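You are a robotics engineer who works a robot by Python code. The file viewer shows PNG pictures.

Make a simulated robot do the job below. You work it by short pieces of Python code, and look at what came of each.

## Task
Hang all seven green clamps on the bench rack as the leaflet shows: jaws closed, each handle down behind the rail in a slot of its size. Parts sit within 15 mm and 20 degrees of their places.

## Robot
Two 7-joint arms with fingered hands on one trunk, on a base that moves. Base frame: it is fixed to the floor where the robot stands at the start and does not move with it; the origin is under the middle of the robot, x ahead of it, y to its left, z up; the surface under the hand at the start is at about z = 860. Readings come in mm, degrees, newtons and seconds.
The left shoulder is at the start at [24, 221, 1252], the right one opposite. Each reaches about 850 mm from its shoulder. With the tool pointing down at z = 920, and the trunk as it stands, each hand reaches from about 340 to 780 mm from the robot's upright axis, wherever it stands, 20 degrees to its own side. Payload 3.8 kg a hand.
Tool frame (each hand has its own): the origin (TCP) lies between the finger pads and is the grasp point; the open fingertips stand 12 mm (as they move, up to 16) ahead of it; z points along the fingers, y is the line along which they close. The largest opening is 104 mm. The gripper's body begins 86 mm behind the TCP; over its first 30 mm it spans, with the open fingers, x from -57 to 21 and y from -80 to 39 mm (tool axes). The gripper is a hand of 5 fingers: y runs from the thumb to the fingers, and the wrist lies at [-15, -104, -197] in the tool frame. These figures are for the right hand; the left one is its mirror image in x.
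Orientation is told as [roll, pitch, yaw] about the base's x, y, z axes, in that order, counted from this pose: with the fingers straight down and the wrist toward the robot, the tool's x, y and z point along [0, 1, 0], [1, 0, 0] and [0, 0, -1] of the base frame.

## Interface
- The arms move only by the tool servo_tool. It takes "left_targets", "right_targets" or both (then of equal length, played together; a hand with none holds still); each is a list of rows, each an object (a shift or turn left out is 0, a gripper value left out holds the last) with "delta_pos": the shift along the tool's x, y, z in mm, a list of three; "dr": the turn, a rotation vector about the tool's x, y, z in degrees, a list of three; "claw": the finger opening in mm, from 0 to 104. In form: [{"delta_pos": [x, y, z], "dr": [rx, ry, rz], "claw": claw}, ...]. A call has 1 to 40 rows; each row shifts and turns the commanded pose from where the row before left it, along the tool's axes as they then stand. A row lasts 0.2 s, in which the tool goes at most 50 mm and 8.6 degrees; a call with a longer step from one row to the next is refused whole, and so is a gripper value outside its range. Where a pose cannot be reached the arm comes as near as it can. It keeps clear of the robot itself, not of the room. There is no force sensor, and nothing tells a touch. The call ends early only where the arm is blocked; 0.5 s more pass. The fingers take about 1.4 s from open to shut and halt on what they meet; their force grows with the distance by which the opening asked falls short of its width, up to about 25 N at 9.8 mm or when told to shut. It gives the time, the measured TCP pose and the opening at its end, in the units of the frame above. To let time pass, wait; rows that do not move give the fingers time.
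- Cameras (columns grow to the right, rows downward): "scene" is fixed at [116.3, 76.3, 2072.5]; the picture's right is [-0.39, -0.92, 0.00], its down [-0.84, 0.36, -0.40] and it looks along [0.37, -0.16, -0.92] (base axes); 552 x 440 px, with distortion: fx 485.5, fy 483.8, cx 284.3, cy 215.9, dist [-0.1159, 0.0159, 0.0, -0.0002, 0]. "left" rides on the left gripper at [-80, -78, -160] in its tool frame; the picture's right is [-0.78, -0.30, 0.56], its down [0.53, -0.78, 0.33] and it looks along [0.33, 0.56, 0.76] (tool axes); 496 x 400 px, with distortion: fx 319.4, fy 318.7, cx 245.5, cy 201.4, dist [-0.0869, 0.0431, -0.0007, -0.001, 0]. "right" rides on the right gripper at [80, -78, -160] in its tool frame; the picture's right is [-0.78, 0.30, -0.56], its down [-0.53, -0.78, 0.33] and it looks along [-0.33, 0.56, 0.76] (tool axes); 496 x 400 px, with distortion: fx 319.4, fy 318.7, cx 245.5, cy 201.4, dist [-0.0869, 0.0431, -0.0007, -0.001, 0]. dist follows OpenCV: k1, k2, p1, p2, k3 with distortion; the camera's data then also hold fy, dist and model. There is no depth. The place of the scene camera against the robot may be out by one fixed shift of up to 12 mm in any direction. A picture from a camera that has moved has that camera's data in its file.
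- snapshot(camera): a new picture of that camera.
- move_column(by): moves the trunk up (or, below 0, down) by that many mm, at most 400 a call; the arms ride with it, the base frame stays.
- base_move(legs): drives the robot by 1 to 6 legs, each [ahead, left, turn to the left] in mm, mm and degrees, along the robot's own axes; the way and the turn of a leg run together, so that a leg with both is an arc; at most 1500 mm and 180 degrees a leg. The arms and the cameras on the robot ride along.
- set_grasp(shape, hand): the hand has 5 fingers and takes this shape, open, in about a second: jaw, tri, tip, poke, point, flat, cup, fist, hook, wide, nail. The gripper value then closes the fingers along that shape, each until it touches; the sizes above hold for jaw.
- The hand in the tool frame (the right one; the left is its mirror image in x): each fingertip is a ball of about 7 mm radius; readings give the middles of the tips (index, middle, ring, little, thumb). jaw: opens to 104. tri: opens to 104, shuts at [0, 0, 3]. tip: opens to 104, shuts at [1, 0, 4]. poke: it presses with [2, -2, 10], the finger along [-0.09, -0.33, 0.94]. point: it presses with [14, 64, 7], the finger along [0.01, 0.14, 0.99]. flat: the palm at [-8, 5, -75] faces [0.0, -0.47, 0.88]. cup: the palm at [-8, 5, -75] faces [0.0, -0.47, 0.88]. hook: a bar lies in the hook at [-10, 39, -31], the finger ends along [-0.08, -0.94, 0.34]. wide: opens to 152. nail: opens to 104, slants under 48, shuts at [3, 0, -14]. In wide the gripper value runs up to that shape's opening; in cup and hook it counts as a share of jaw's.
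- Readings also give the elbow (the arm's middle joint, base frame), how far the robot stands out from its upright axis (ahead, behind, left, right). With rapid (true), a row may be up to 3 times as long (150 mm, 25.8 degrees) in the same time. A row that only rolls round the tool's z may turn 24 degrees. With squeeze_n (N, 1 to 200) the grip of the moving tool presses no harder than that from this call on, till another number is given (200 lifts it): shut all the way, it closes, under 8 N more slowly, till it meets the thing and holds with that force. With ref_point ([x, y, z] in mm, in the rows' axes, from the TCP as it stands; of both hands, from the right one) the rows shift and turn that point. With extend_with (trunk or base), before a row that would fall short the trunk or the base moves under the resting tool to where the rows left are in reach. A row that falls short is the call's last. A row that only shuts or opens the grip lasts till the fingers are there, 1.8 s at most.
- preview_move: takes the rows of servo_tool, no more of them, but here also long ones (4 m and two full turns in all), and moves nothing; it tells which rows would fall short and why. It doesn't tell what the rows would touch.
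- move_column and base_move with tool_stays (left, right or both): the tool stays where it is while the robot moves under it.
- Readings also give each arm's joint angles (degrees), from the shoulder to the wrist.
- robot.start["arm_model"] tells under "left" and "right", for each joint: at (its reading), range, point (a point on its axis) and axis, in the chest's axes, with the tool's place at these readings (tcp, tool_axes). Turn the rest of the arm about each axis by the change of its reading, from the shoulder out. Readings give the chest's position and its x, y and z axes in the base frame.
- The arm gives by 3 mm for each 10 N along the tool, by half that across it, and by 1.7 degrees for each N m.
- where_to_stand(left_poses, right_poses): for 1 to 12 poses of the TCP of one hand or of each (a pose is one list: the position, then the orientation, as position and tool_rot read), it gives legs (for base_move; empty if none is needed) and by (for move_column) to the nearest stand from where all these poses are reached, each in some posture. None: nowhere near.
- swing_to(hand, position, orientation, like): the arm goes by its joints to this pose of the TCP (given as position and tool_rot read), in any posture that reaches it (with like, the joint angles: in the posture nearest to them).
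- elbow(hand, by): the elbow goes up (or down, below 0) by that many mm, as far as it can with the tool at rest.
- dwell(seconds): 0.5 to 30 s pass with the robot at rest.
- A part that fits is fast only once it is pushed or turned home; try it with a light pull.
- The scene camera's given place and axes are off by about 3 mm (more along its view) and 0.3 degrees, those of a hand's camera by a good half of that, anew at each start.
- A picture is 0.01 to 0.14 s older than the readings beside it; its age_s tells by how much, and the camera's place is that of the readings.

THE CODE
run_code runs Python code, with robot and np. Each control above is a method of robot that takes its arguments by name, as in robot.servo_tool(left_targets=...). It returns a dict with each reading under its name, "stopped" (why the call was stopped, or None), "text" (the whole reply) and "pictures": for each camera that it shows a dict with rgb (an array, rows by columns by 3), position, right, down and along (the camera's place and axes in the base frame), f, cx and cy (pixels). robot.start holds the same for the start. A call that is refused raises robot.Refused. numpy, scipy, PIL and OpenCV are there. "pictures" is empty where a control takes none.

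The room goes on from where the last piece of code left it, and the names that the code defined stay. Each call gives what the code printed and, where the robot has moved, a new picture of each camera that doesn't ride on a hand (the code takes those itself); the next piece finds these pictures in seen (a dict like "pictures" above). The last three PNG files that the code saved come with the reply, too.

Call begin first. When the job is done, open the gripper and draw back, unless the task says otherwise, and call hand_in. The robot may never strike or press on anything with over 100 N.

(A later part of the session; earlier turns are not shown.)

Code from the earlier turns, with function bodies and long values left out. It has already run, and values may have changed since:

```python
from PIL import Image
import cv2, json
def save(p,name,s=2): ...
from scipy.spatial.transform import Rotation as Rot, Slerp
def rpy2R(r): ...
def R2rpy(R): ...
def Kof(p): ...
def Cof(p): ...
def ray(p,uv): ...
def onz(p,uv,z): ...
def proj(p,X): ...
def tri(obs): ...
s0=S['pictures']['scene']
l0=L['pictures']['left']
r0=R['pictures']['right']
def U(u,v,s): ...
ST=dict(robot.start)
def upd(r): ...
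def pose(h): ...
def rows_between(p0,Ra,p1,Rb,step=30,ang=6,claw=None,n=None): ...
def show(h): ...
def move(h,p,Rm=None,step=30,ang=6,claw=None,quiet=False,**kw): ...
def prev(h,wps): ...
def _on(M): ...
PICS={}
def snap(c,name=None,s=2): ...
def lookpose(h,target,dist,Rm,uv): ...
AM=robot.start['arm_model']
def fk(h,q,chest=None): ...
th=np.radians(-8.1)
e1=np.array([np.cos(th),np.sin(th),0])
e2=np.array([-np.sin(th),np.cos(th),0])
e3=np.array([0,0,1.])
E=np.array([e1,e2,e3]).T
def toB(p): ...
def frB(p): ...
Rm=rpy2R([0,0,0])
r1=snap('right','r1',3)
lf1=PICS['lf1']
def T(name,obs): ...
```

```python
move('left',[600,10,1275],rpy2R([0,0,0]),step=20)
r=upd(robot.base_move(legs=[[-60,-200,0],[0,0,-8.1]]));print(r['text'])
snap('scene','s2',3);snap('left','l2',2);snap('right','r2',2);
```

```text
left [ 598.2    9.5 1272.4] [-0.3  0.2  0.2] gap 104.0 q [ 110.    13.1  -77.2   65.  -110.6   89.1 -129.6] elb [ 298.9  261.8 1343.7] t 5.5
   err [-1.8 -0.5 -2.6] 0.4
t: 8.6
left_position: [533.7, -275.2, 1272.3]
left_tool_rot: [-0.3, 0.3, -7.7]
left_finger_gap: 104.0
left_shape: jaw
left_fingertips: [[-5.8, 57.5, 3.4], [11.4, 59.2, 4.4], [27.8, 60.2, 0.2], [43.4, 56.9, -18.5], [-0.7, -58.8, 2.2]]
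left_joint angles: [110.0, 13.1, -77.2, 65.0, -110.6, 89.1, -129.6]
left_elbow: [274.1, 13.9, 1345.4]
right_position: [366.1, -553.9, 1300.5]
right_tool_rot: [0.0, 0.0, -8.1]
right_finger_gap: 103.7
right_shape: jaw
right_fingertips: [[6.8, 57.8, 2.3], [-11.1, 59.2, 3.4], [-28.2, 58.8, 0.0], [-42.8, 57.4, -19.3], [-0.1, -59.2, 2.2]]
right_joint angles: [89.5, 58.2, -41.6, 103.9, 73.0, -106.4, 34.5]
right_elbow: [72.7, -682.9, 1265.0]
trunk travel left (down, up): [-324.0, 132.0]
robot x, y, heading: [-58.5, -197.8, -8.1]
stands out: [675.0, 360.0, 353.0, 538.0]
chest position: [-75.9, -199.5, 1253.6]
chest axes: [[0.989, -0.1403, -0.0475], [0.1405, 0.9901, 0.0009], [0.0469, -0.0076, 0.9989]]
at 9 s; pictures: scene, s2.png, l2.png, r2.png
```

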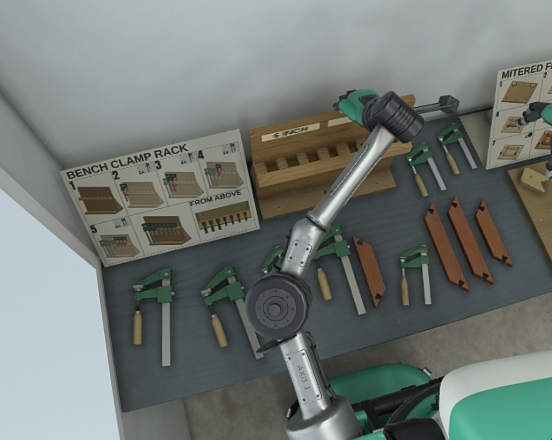

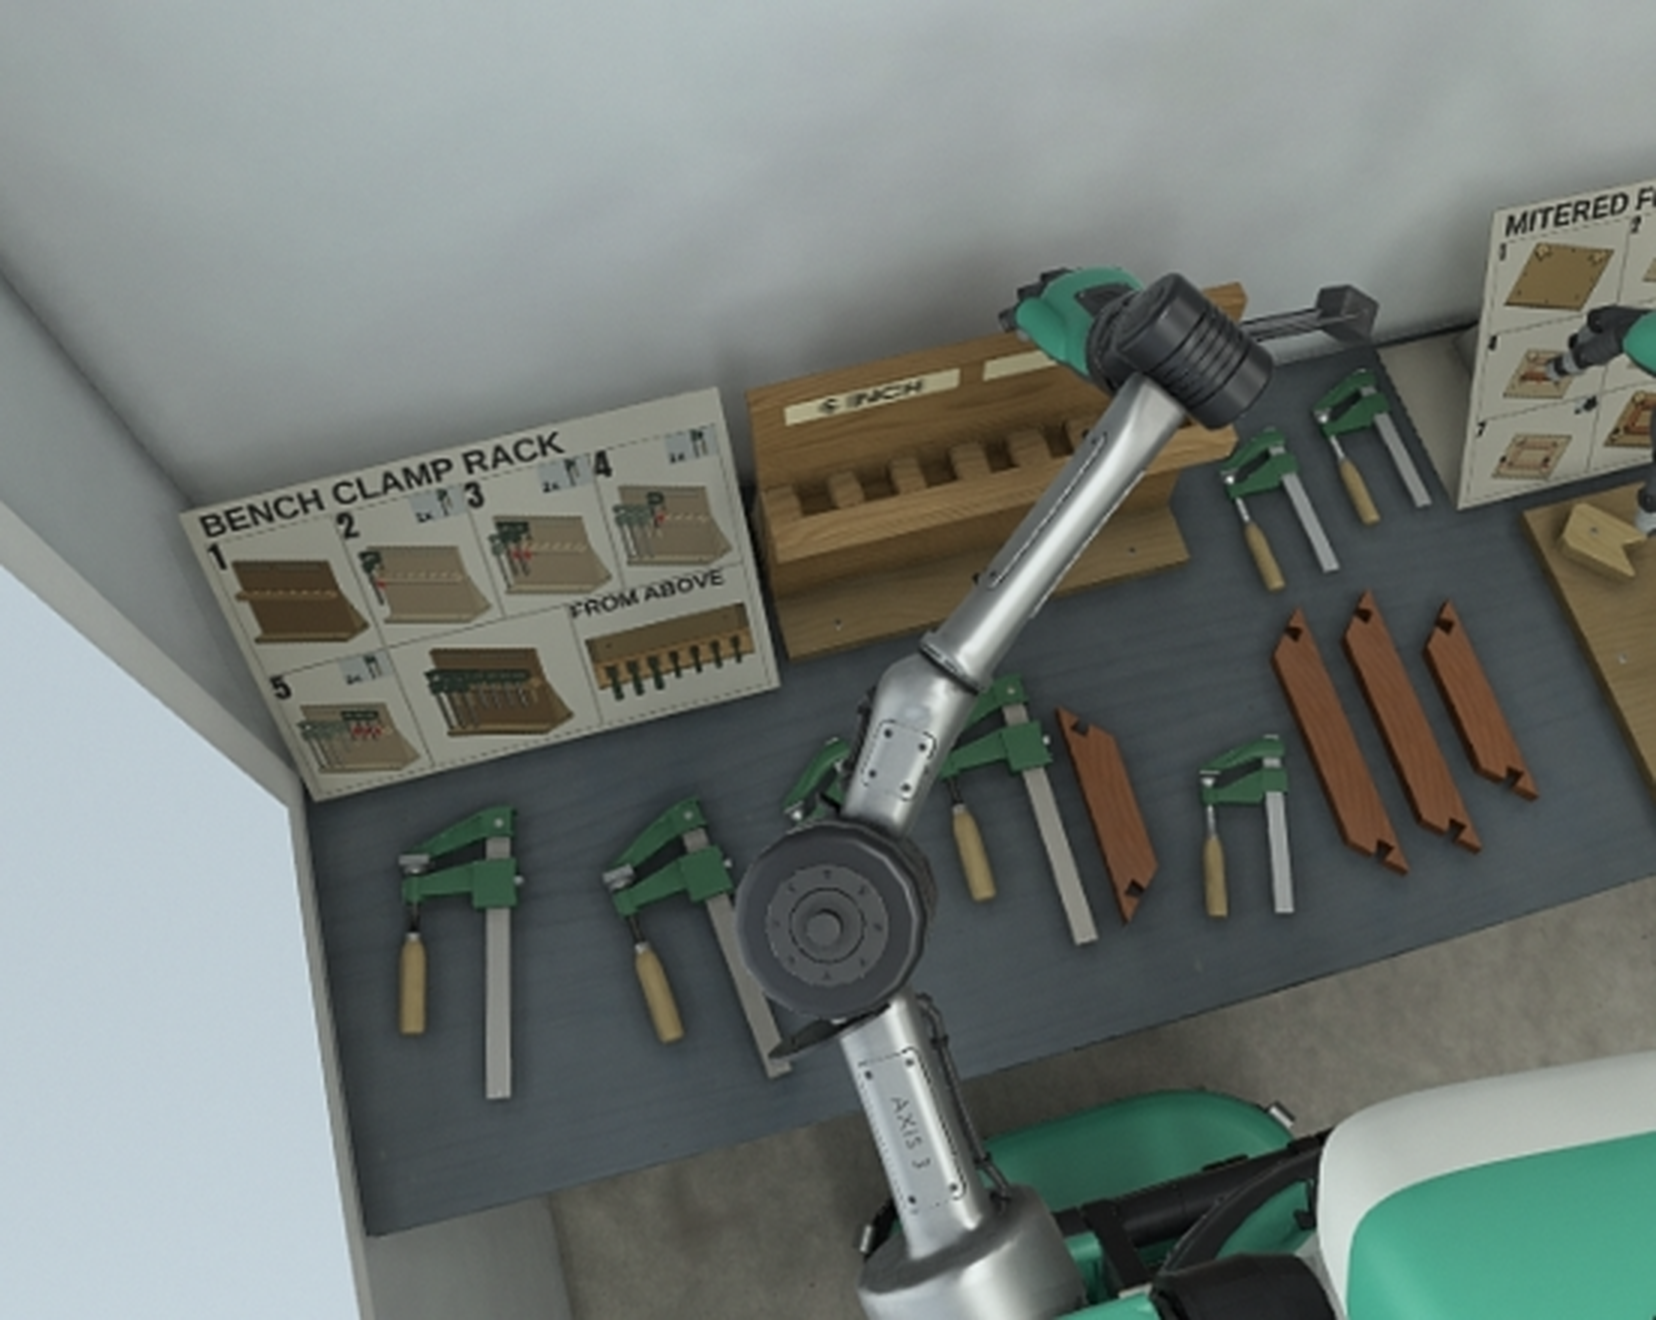

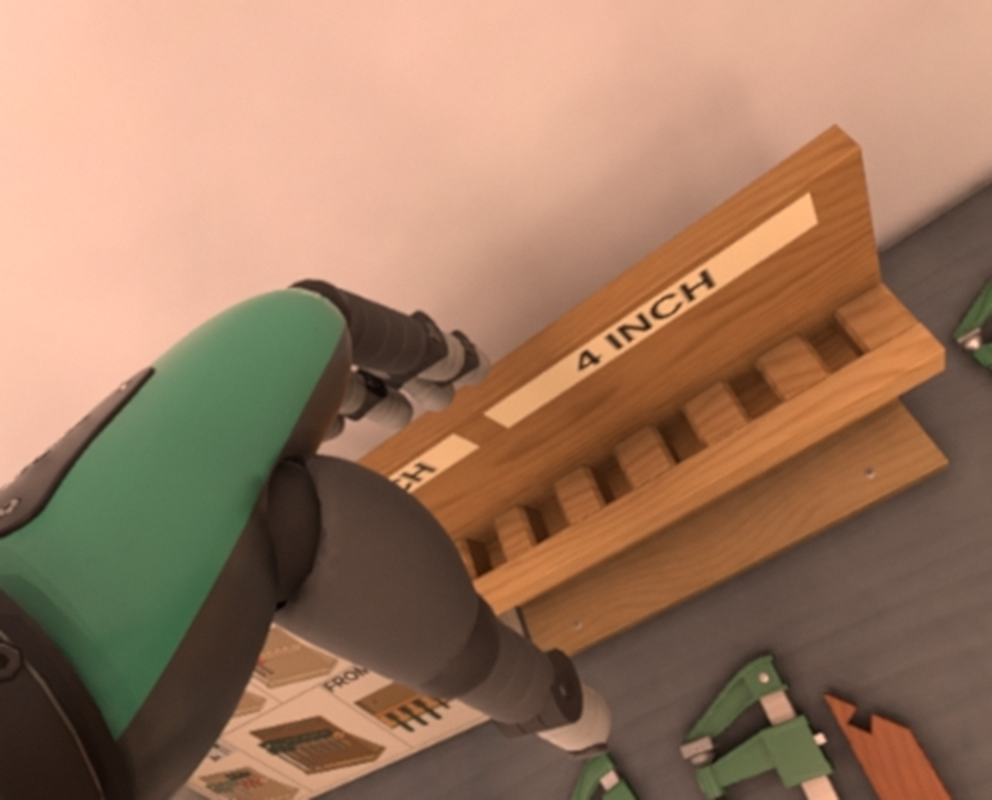

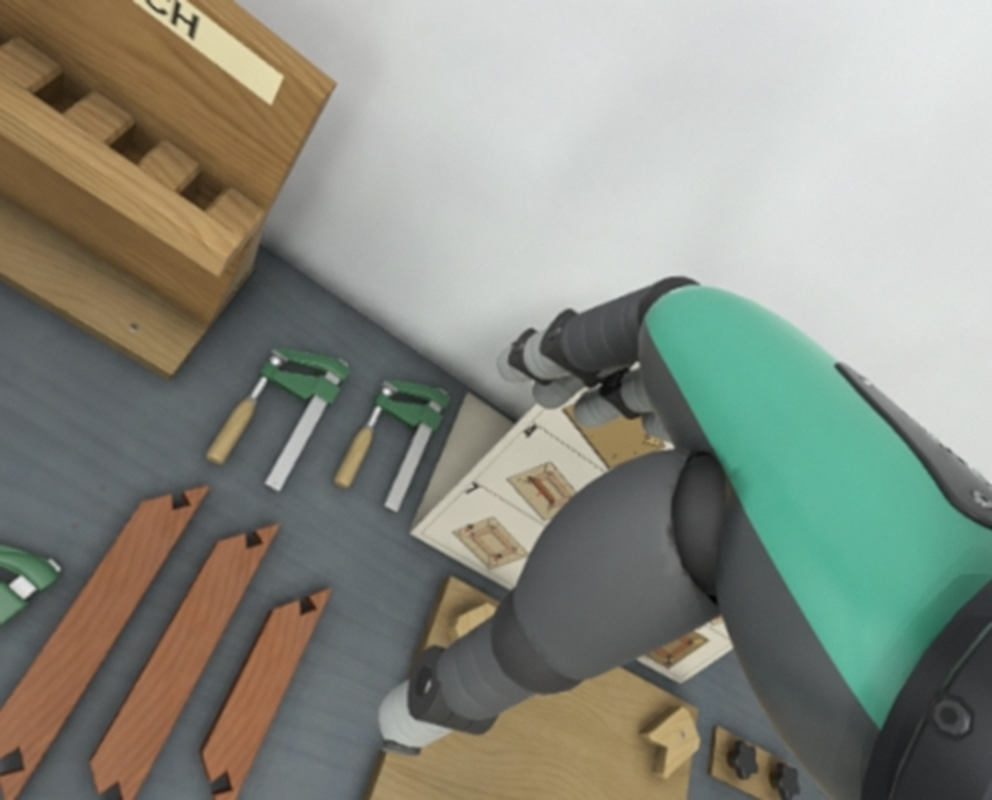

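```python
def elbB(h): return toB(ST[h+'_elbow'])
def safemove(h,p,Rm=None,seg=60,sega=15,**kw):
    p0,Ra=pose(h);p=np.array(p,float)
    if Rm is None: Rm=Ra
    rv=Rot.from_matrix(Ra.T@Rm).as_rotvec()
    n=max(1,int(np.ceil(max(np.linalg.norm(p-p0)/seg,np.degrees(np.linalg.norm(rv))/sega))))
    for i in range(1,n+1):
        eb=elbB('left')[1]
        r=move(h,p0+(p-p0)*i/n,Ra@Rot.from_rotvec(rv*i/n).as_matrix(),quiet=i<n,**kw)
        ea=elbB('left')[1]
        if r.get('stopped'): return False
        if i<n and ea+max(0,ea-eb)>340: print('elbow near wall',elbB('left')); return False
    return True
Rm=rpy2R([0,-15,-25])
p=lookpose('left',[690,120,960],330,Rm,(350,220)); print(p)
prev('left',[([560,60,1272],rpy2R([0,-5,-15])),(p,Rm)])
if safemove('left',[560,60,1272],rpy2R([0,-5,-15])): 
    safemove('left',p,Rm)
print(elbB('left'))
snap('left','lf2',3);
```

```text
[ 629.6  198.  1081.7]
left hand would fall short: row 2 (row 2: joint 7 at its end (1 is at the shoulder); short by 183.0 mm and 10.0 degrees; another posture of the arm reaches the last pose; with extend_with the robot looks for a place from which the rows are in reach)
left fingertips at the last pose, as now bent (base frame): [[681.0, 169.0, 1095.0], [689.0, 184.0, 1094.0], [696.0, 199.0, 1099.0], [695.0, 216.0, 1116.0], [581.0, 222.0, 1066.0]]
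left [ 559.5   61.1 1270.8] [ -0.1  -5.2 -15.1] gap 104.0 q [ 102.3   60.9  -68.2   83.1  -99.5   79.6 -165.7] elb [ 188.2  231.6 1287.6] t 14.5
   err [-0.5  1.1 -1.2] 0.2
left [ 579.7   96.7 1220.1] [ -0.1  -7.9 -17.6] gap 104.0 q [ 108.1   67.5  -86.4   83.1  -91.6   64.  -172.7] elb [ 165.   249.7 1294.8] t 16.6
   err [ -7.8 -19.2  25. ] 1.9
left [ 579.2  100.1 1215.7] [ -0.1  -8.4 -17.1] gap 104.0 q [ 112.1   68.1  -91.8   83.7  -90.3   61.8 -172.1] elb [ 159.7  253.3 1295.9] t 17.1
   err [-22.3 -43.1  58.4] 4.8
left [ 579.9  105.9 1204.6] [ -0.1  -8.9 -16.7] gap 104.0 q [ 117.    69.  -100.4   84.2  -88.2   57.7 -172.3] elb [ 153.7  258.5 1306. ] t 17.8
   err [-35.7 -64.7  85.1] 7.5
left [ 581.1  108.6 1200. ] [ -0.1  -8.9 -16.7] gap 104.0 q [ 112.8   69.6  -95.8   84.2  -89.6   58.2 -172.8] elb [ 150.5  262.  1296.7] t 18.5
   err [-48.5 -89.4 118.3] 10.3
[ 112.1  280.6 1296.7]
at 19 s; pictures: scene, lf2.png
```

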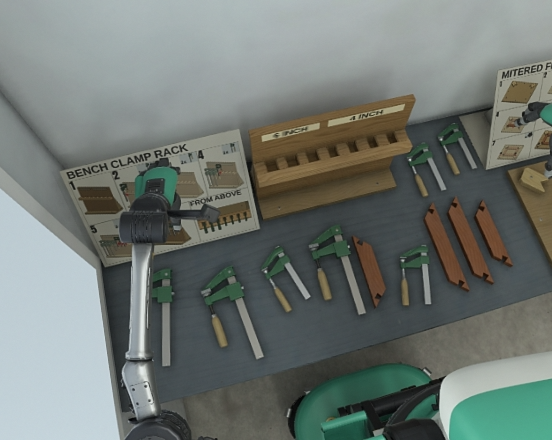

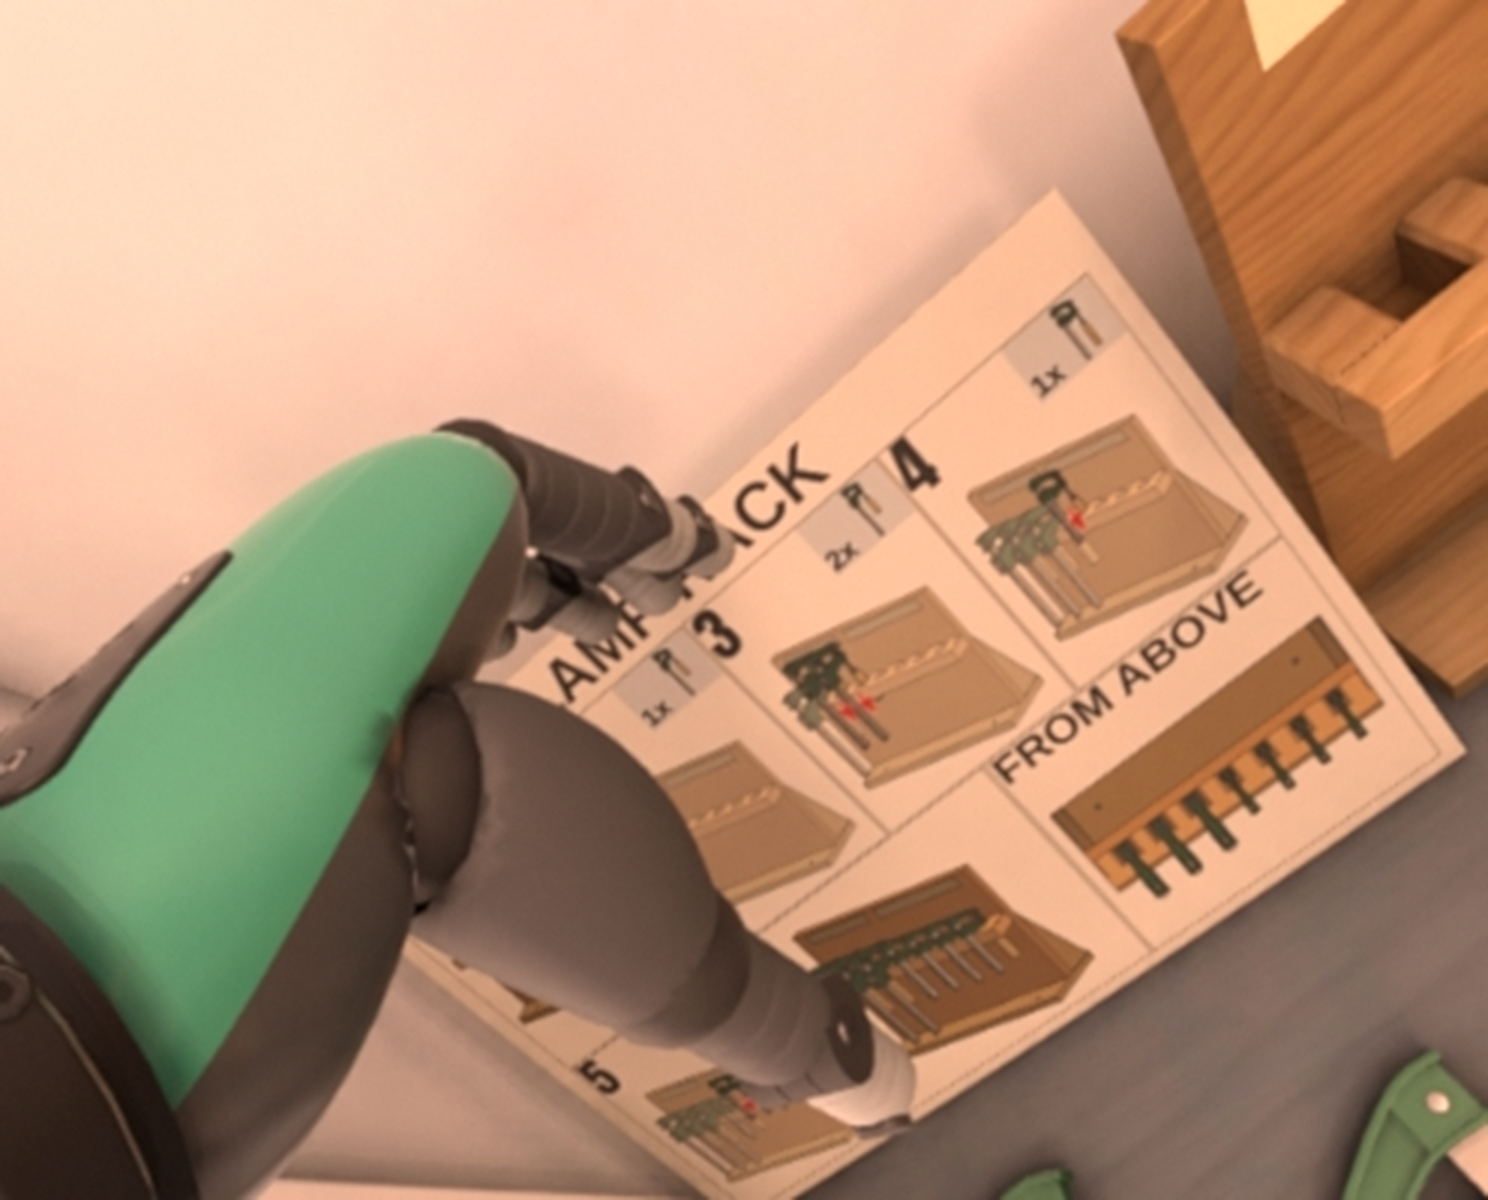

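```python
from scipy.optimize import least_squares
def chestnow(): return (np.array(ST['chest position']),_on(np.array(ST['chest axes']).T))
_AX={h:np.array([np.array(a)/np.linalg.norm(a) for a in AM[h]['axis']]) for h in AM}
_PT={h:np.array(AM[h]['point']) for h in AM}; _TA={h:_on(np.array(AM[h]['tool_axes']).T) for h in AM}
def rodr(a,t):
    K=np.array([[0,-a[2],a[1]],[a[2],0,-a[0]],[-a[1],a[0],0]]);return np.eye(3)+np.sin(t)*K+(1-np.cos(t))*K@K
def fk2(h,q,chest=None):
    cp,cR=chest if chest is not None else chestnow()
    Rr=cR.copy();t=cp.copy();pts=np.zeros((7,3));ax=np.zeros((7,3));dq=np.radians(np.array(q)-AM[h]['at'])
    for i in range(7):
        pts[i]=Rr@_PT[h][i]+t;ax[i]=Rr@_AX[h][i]
        Rr=Rr@rodr(_AX[h][i],dq[i]);t=pts[i]-Rr@_PT[h][i]
    return Rr@np.array(AM[h]['tcp'])+t,Rr@_TA[h],pts,ax
LO=np.array(AM['left']['range'])[:,0];HI=np.array(AM['left']['range'])[:,1]
def ik(h,p,Rm,q0,chest=None,it=60,center=0.0,marg=2):
    q=np.array(q0,float);chest=chest or chestnow()
    for k in range(it):
        pp,RR,pts,ax=fk2(h,q,chest)
        e=np.r_[(p-pp)/300,Rot.from_matrix(Rm@RR.T).as_rotvec()]
        if np.linalg.norm(e)<3e-4 and (center==0 or k>25): break
        J=np.vstack([np.cross(ax,pp-pts).T/300,ax.T])
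        w=np.ones(7)
        for _ in range(2):
            Jw=J*w;Ji=Jw.T@np.linalg.inv(Jw@Jw.T+1e-4*np.eye(6));dq=Ji@e
            if center and k<25:
                x=(q-(LO+HI)/2)/((HI-LO)/2);g=-center*x**5*w;dq=dq+g-Ji@(Jw@g)
            dq=dq*w
            bad=((q<=LO+marg)&(dq<0))|((q>=HI-marg)&(dq>0))
            if not bad.any():break
            w[bad]=0
        m=np.abs(dq).max()
        if m>.4:dq*=.4/m
        q=np.clip(q+np.degrees(dq),LO+marg,HI-marg)
    pp,RR,pts,ax=fk2(h,q,chest)
    return q,np.linalg.norm(pp-p)+3*np.degrees(Rot.from_matrix(Rm@RR.T).magnitude()),pts
def margin(q): return np.minimum(q-LO,HI-q).min()
def iks(h,p,Rm,chest=None,n=30,center=0.3):
    rng=np.random.default_rng(0);out=[]
    for i in range(n):
        q,e,pts=ik(h,np.array(p,float),Rm,LO+(HI-LO)*rng.uniform(.15,.85,7),chest,center=center,it=70)
        if e<2 and not any(np.abs(q-o[0]).max()<25 for o in out): out.append((q,pts))
    out.sort(key=lambda o:-margin(o[0]));return out
def safemove(h,p,Rm=None,seg=60,sega=15,**kw):
    p0,Ra=pose(h);p=np.array(p,float)
    if Rm is None: Rm=Ra
    rv=Rot.from_matrix(Ra.T@Rm).as_rotvec()
    n=max(1,int(np.ceil(max(np.linalg.norm(p-p0)/seg,np.degrees(np.linalg.norm(rv))/sega))))
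    for i in range(1,n+1):
        eb=elbB('left')[1];pi=p0+(p-p0)*i/n
        r=move(h,pi,Ra@Rot.from_rotvec(rv*i/n).as_matrix(),quiet=i<n,**kw)
        ea=elbB('left')[1]
        if r.get('stopped') or np.linalg.norm(pose(h)[0]-pi)>8: print('short/stop');return False
        if i<n and ea+max(0,ea-eb)>340: print('elbow near wall',elbB('left')); return False
    return True
def RB(r): return E@rpy2R(r)
import time;t=time.time()
for h,pb in(('left',[450,50,1000]),('right',[450,-250,1000])):
    for q,pts in iks(h,frB(pb),RB([0,0,0])): print(h,q,round(margin(q)),toB(pts[3]))
print(time.time()-t, toB(ST['chest position']))
def ortho(p,c,size,z,res=0.4,name=None):
    n=int(size[0]/res);m=int(size[1]/res)
    A,Bq=np.meshgrid(c[0]+size[0]/2-np.arange(n)*res,c[1]+size[1]/2-np.arange(m)*res,indexing='ij')
    X=np.stack([A,Bq,np.full_like(A,z)],-1).reshape(-1,3)@E.T
    uv=projf(p,X).reshape(n,m,2).astype(np.float32)
    im=cv2.remap(p['rgb'],uv[...,0],uv[...,1],cv2.INTER_CUBIC)
    for a in range(int(np.ceil((c[0]-size[0]/2)/20))*20,int(c[0]+size[0]/2),20):
        y=int(round((c[0]+size[0]/2-a)/res));cv2.line(im,(0,y),(12,y),(255,255,0),1);cv2.putText(im,str(a),(14,y+4),0,.4,(255,255,0),1)
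    for b in range(int(np.ceil((c[1]-size[1]/2)/20))*20,int(c[1]+size[1]/2),20):
        x=int(round((c[1]+size[1]/2-b)/res));cv2.line(im,(x,0),(x,12),(255,255,0),1);cv2.putText(im,str(b),(x-14,24),0,.4,(255,255,0),1)
    if name: Image.fromarray(im).save(name+'.png')
    return im
def projf(p,X):
    Y=(np.atleast_2d(X)-p['position'])@Cof(p);z=np.maximum(Y[:,2],1e-3);x=Y[:,0]/z;y=Y[:,1]/z
    k1,k2,p1,p2,k3=p['dist'];r2=np.minimum(x*x+y*y,3);f=1+k1*r2+k2*r2**2+k3*r2**3
    xd=x*f+2*p1*x*y+p2*(r2+2*x*x);yd=y*f+p1*(r2+2*y*y)+2*p2*x*y
    return np.stack([xd*p['f']+p['cx'],yd*p.get('fy',p['f'])+p['cy']],-1)
ortho(seen['scene'],(520,-130),(560,1200),872,res=.7,name='o');
```

```text
left [  97.1   72.3 -105.5  119.9 -126.5   57.2 -119.9] 24 [ 107.1  283.7 1258.7]
left [ 83.7  72.9 -90.9 119.9  52.4 -60.1  57.5] 24 [ 103.8  284.5 1239.5]
left [  47.8   68.7  -51.   119.9 -132.1   68.7 -130.4] 24 [  94.7  277.8 1180.8]
left [ 33.5  62.1 -33.9 119.9  44.2 -74.4  43.7] 24 [  89.8  264.6 1140.6]
left [ 17.5  31.4  -6.1 119.9  26.2 -91.6  19.7] 23 [  84.3  163.6 1022.7]
left [-40.8 124.2  24.6 119.9  57.9 -39.2  76.3] 23 [ 130.3  248.7 1365.8]
left [ -38.9  126.8   21.6  119.9 -122.1   37.  -101.5] 20 [ 133.2  241.4 1377. ]
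left [ 17.7   4.2   6.9 119.9   6.6 -98.6  -3.9] 16 [ 95.7  39.3 984.3]
right [ 88.9  36.  -96.2 112.6  47.  -77.   83.7] 31 [ 244.5 -575.8 1238.1]
right [ 108.7   31.  -117.1  112.6 -124.1   64.8  -86.1] 30 [ 248.9 -555.8 1318.2]
right [  82.3   36.3  -89.4  112.6 -136.1   80.4  -99.8] 28 [ 240.7 -576.9 1212.8]
right [ 48.7  26.5 -54.  112.6  22.9 -95.6  57.6] 19 [ 199.9 -536.8 1081.5]
right [ 24.3  -2.3 -26.8 112.6  -8.9 -99.7  24.1] 15 [ 123.8 -403.1  996.7]
right [  19.3  -13.4  -20.6  112.6  160.8   97.1 -166.7] 3 [  99.2 -350.   995.9]
1.811553955078125 [ -48.3 -207.2 1259. ]
at 19 s; pictures: o.png
```

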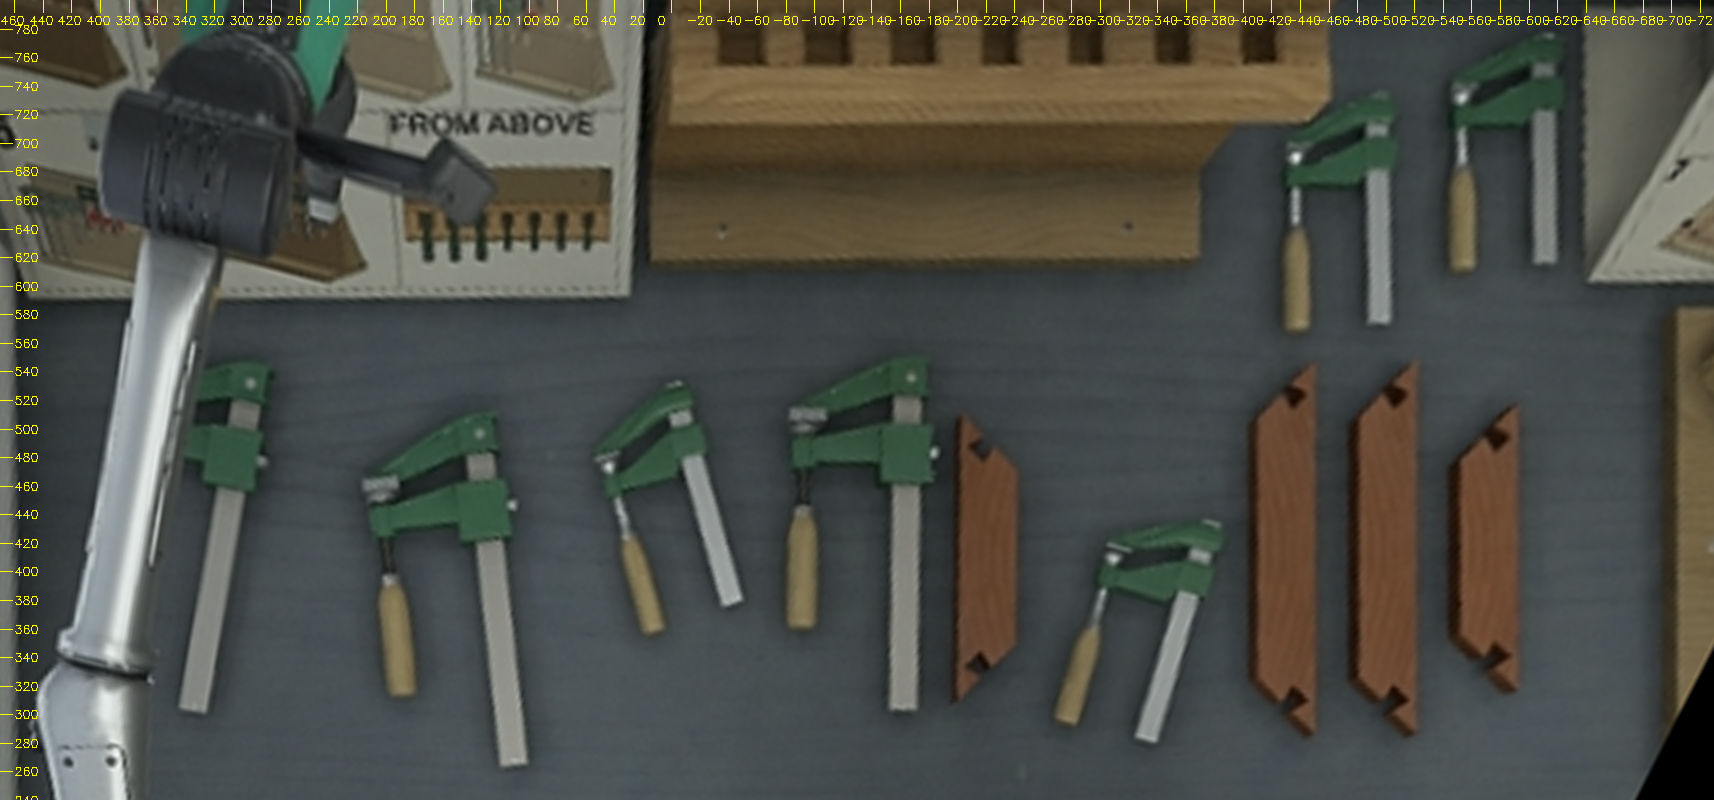

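```python
Rm=RB([0,0,0])
p=lookpose('right',frB([450,-130,872]),330,Rm,(140,230));print(toB(p))
p=frB([440,-230,1000])
r=prev('right',[(frB([450,-300,1200]),Rm),(p,Rm)])
```

```text
[ 405.6 -172.3 1016.8]
every row is in reach
right fingertips at the last pose, as now bent (base frame): [[462.0, -293.0, 999.0], [460.0, -310.0, 998.0], [458.0, -327.0, 1002.0], [454.0, -341.0, 1021.0], [345.0, -282.0, 1000.0]]
at 19 s; pictures: scene
```

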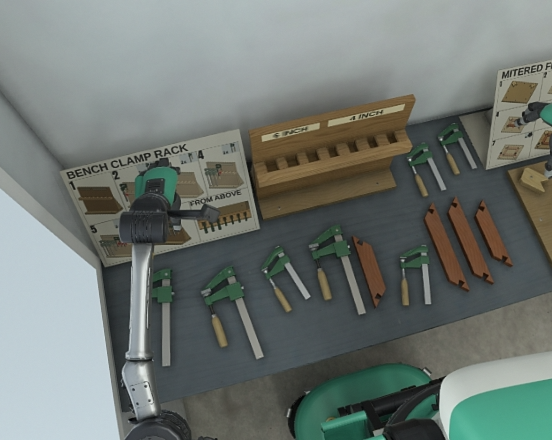

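```python
safemove('right',frB([520,-230,1200]),Rm,seg=150)
snap('right','r3',3)
safemove('right',frB([440,-200,1100]),Rm,seg=150)
snap('right','r3b',3)
safemove('right',frB([440,-200,960]),Rm,seg=150)
snap('right','r4',3);
```

```text
right [ 481.5 -299.8 1200.4] [-0.2  0.1 -8.1] gap 103.7 q [  88.    19.8  -60.5   90.    50.7 -100.1   56.2] elb [ 202.2 -537.6 1247.2] t 21.6
   err [-0.9  1.2  0.4] 0.2
right [ 406.8 -258.4 1099. ] [ 0.4 -0.4 -8.1] gap 103.7 q [  75.9   23.6  -67.4  110.4   42.9 -100.6   72.1] elb [ 189.4 -553.3 1189.8] t 23.0
   err [-0.6  1.6 -1. ] 0.6
right [ 406.4 -262.1  962. ] [ 0.   0.4 -8. ] gap 103.7 q [ 65.4  26.3 -78.5 107.5  30.9 -87.4  76.4] elb [ 162.  -557.8 1134.6] t 24.5
   err [-1.  -2.1  2. ] 0.4
at 24 s; pictures: scene, r3.png, r3b.png, r4.png
```

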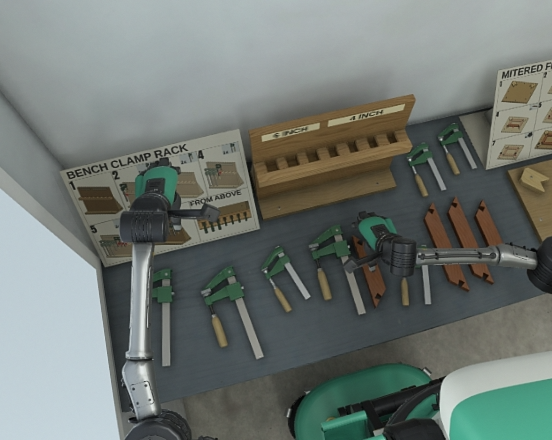

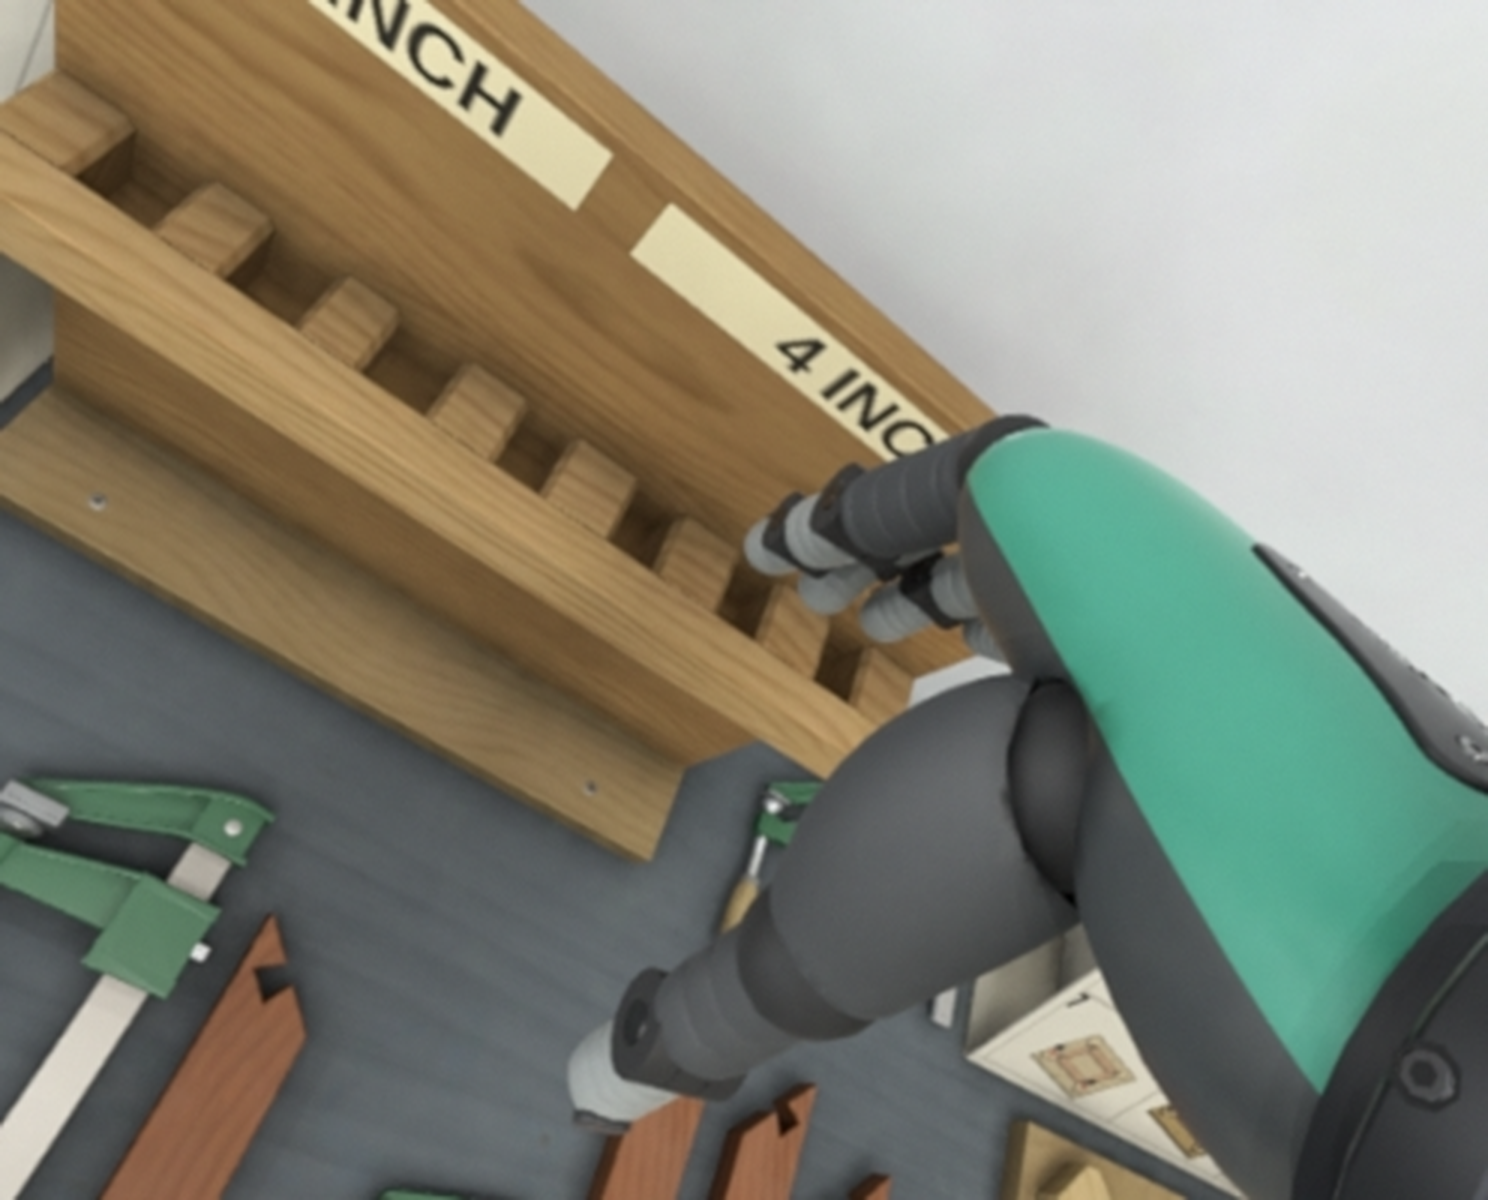

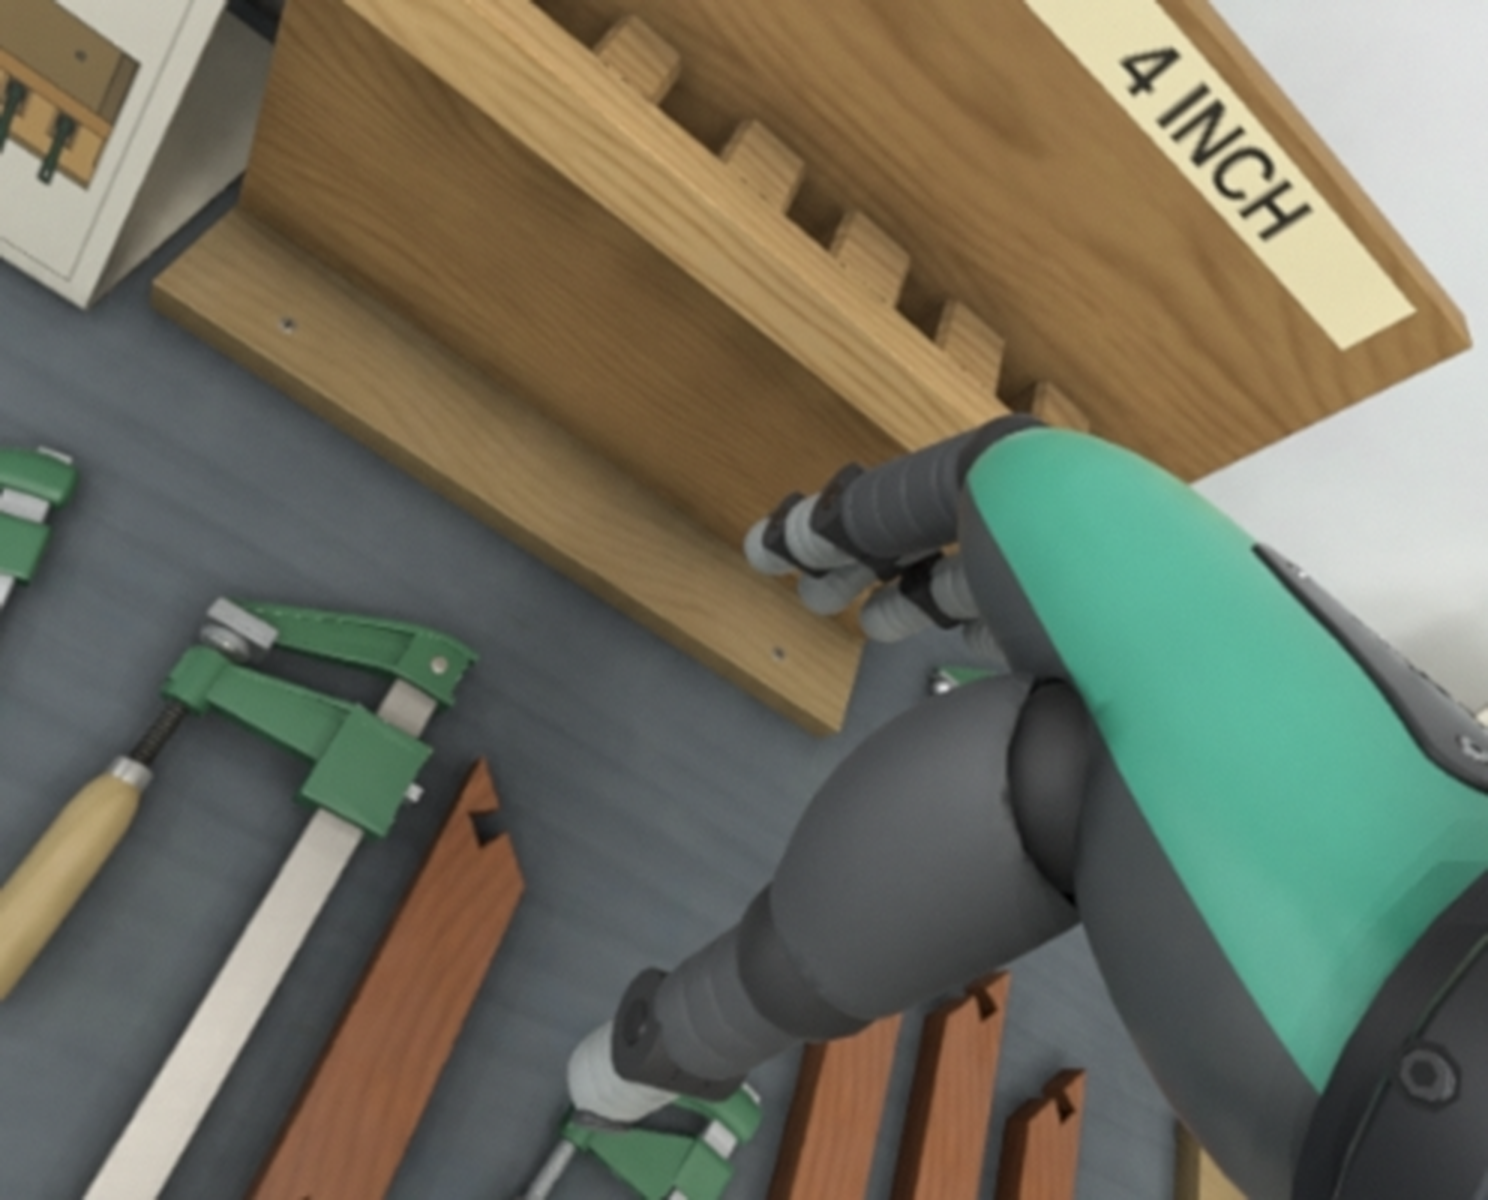

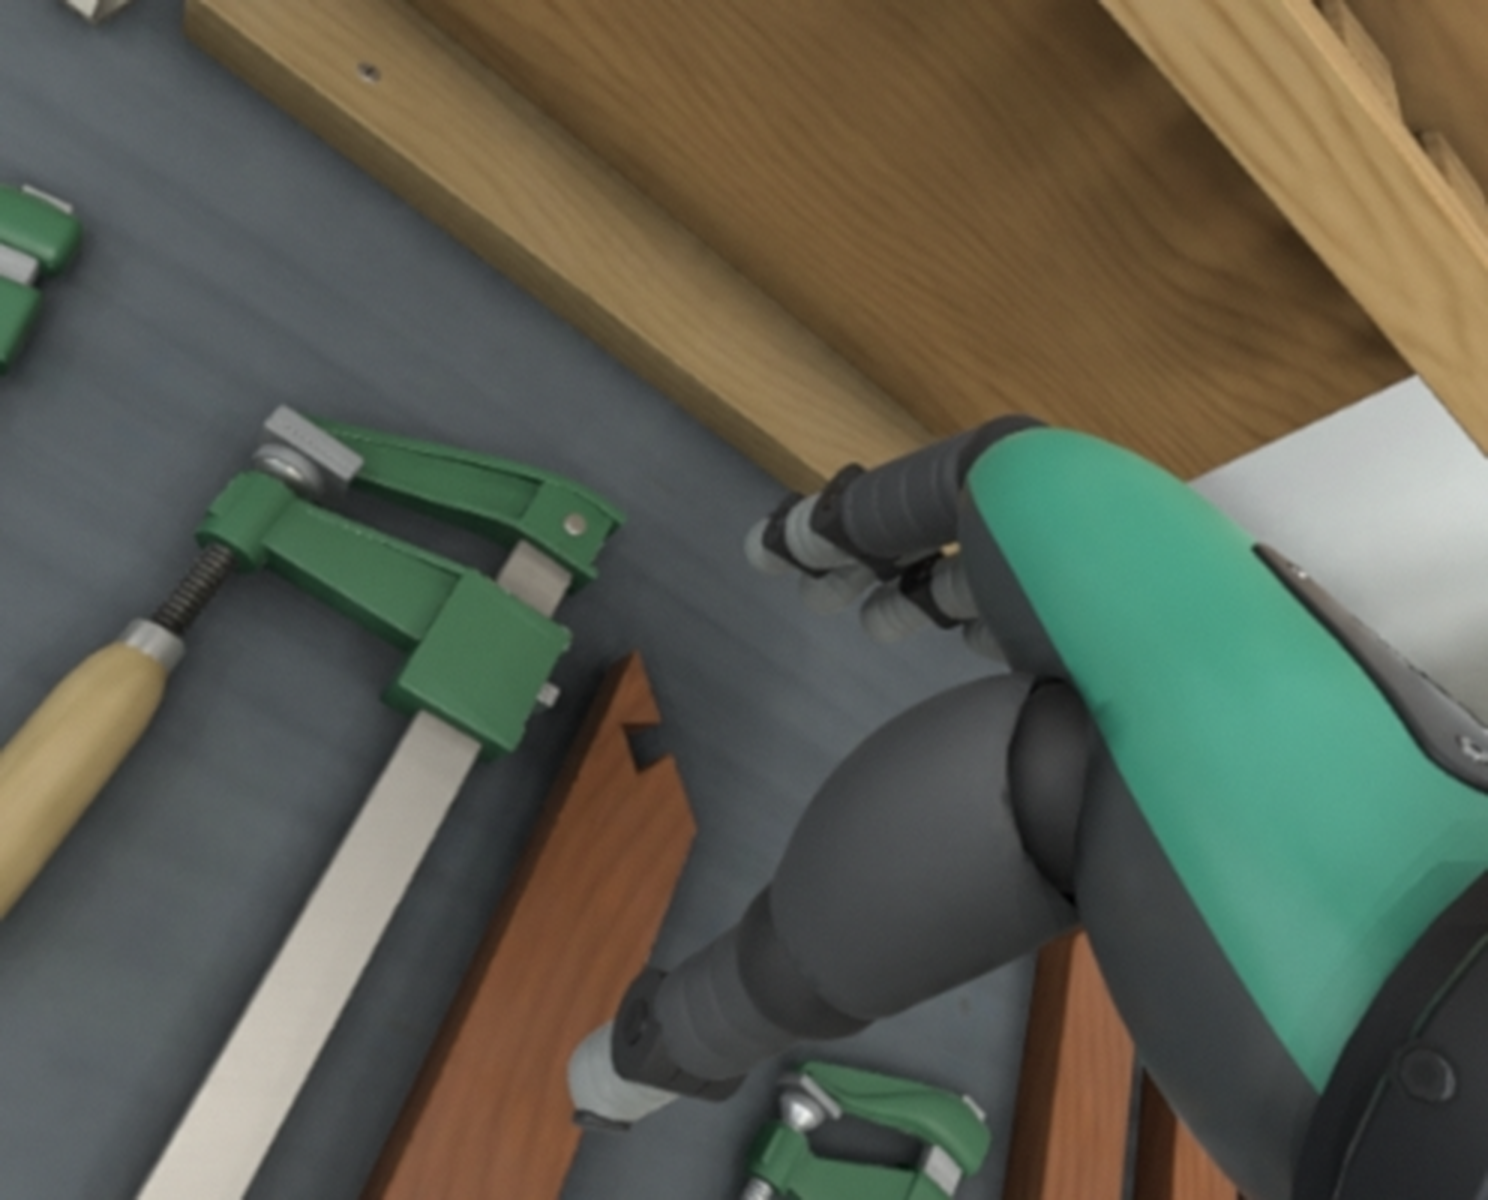

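```python
safemove('right',frB([440,-60,960]),Rm,seg=150)
snap('right','r5',3)
safemove('right',frB([450,-370,960]),Rm,seg=160)
snap('right','r6',3)
safemove('right',frB([380,-400,960]),Rm,seg=160)
snap('right','r7',3);
```

```text
right [ 429.5 -120.8  959.1] [-0.2  0.2 -8.1] gap 103.7 q [ 67.1  -1.2 -80.7  82.7  27.1 -89.1  78.9] elb [ 201.2 -421.3 1135.2] t 26.0
   err [ 2.3  0.6 -0.9] 0.3
right [ 392.2 -429.2  959.4] [ 0.1 -0.2 -8.1] gap 103.7 q [ 62.2  56.3 -73.8 118.8  37.7 -72.1  65.8] elb [  62.2 -668.4 1167.8] t 29.4
   err [-1.2  0.5 -0.6] 0.2
right [ 321.4 -450.5  962.2] [-0.3  0.3 -8.1] gap 103.7 q [ 57.8  69.6 -73.  133.4  36.3 -71.4  69.5] elb [   4.  -698.2 1190.4] t 30.4
   err [ 1.6 -0.9  2.2] 0.4
at 30 s; pictures: scene, r5.png, r6.png, r7.png
```

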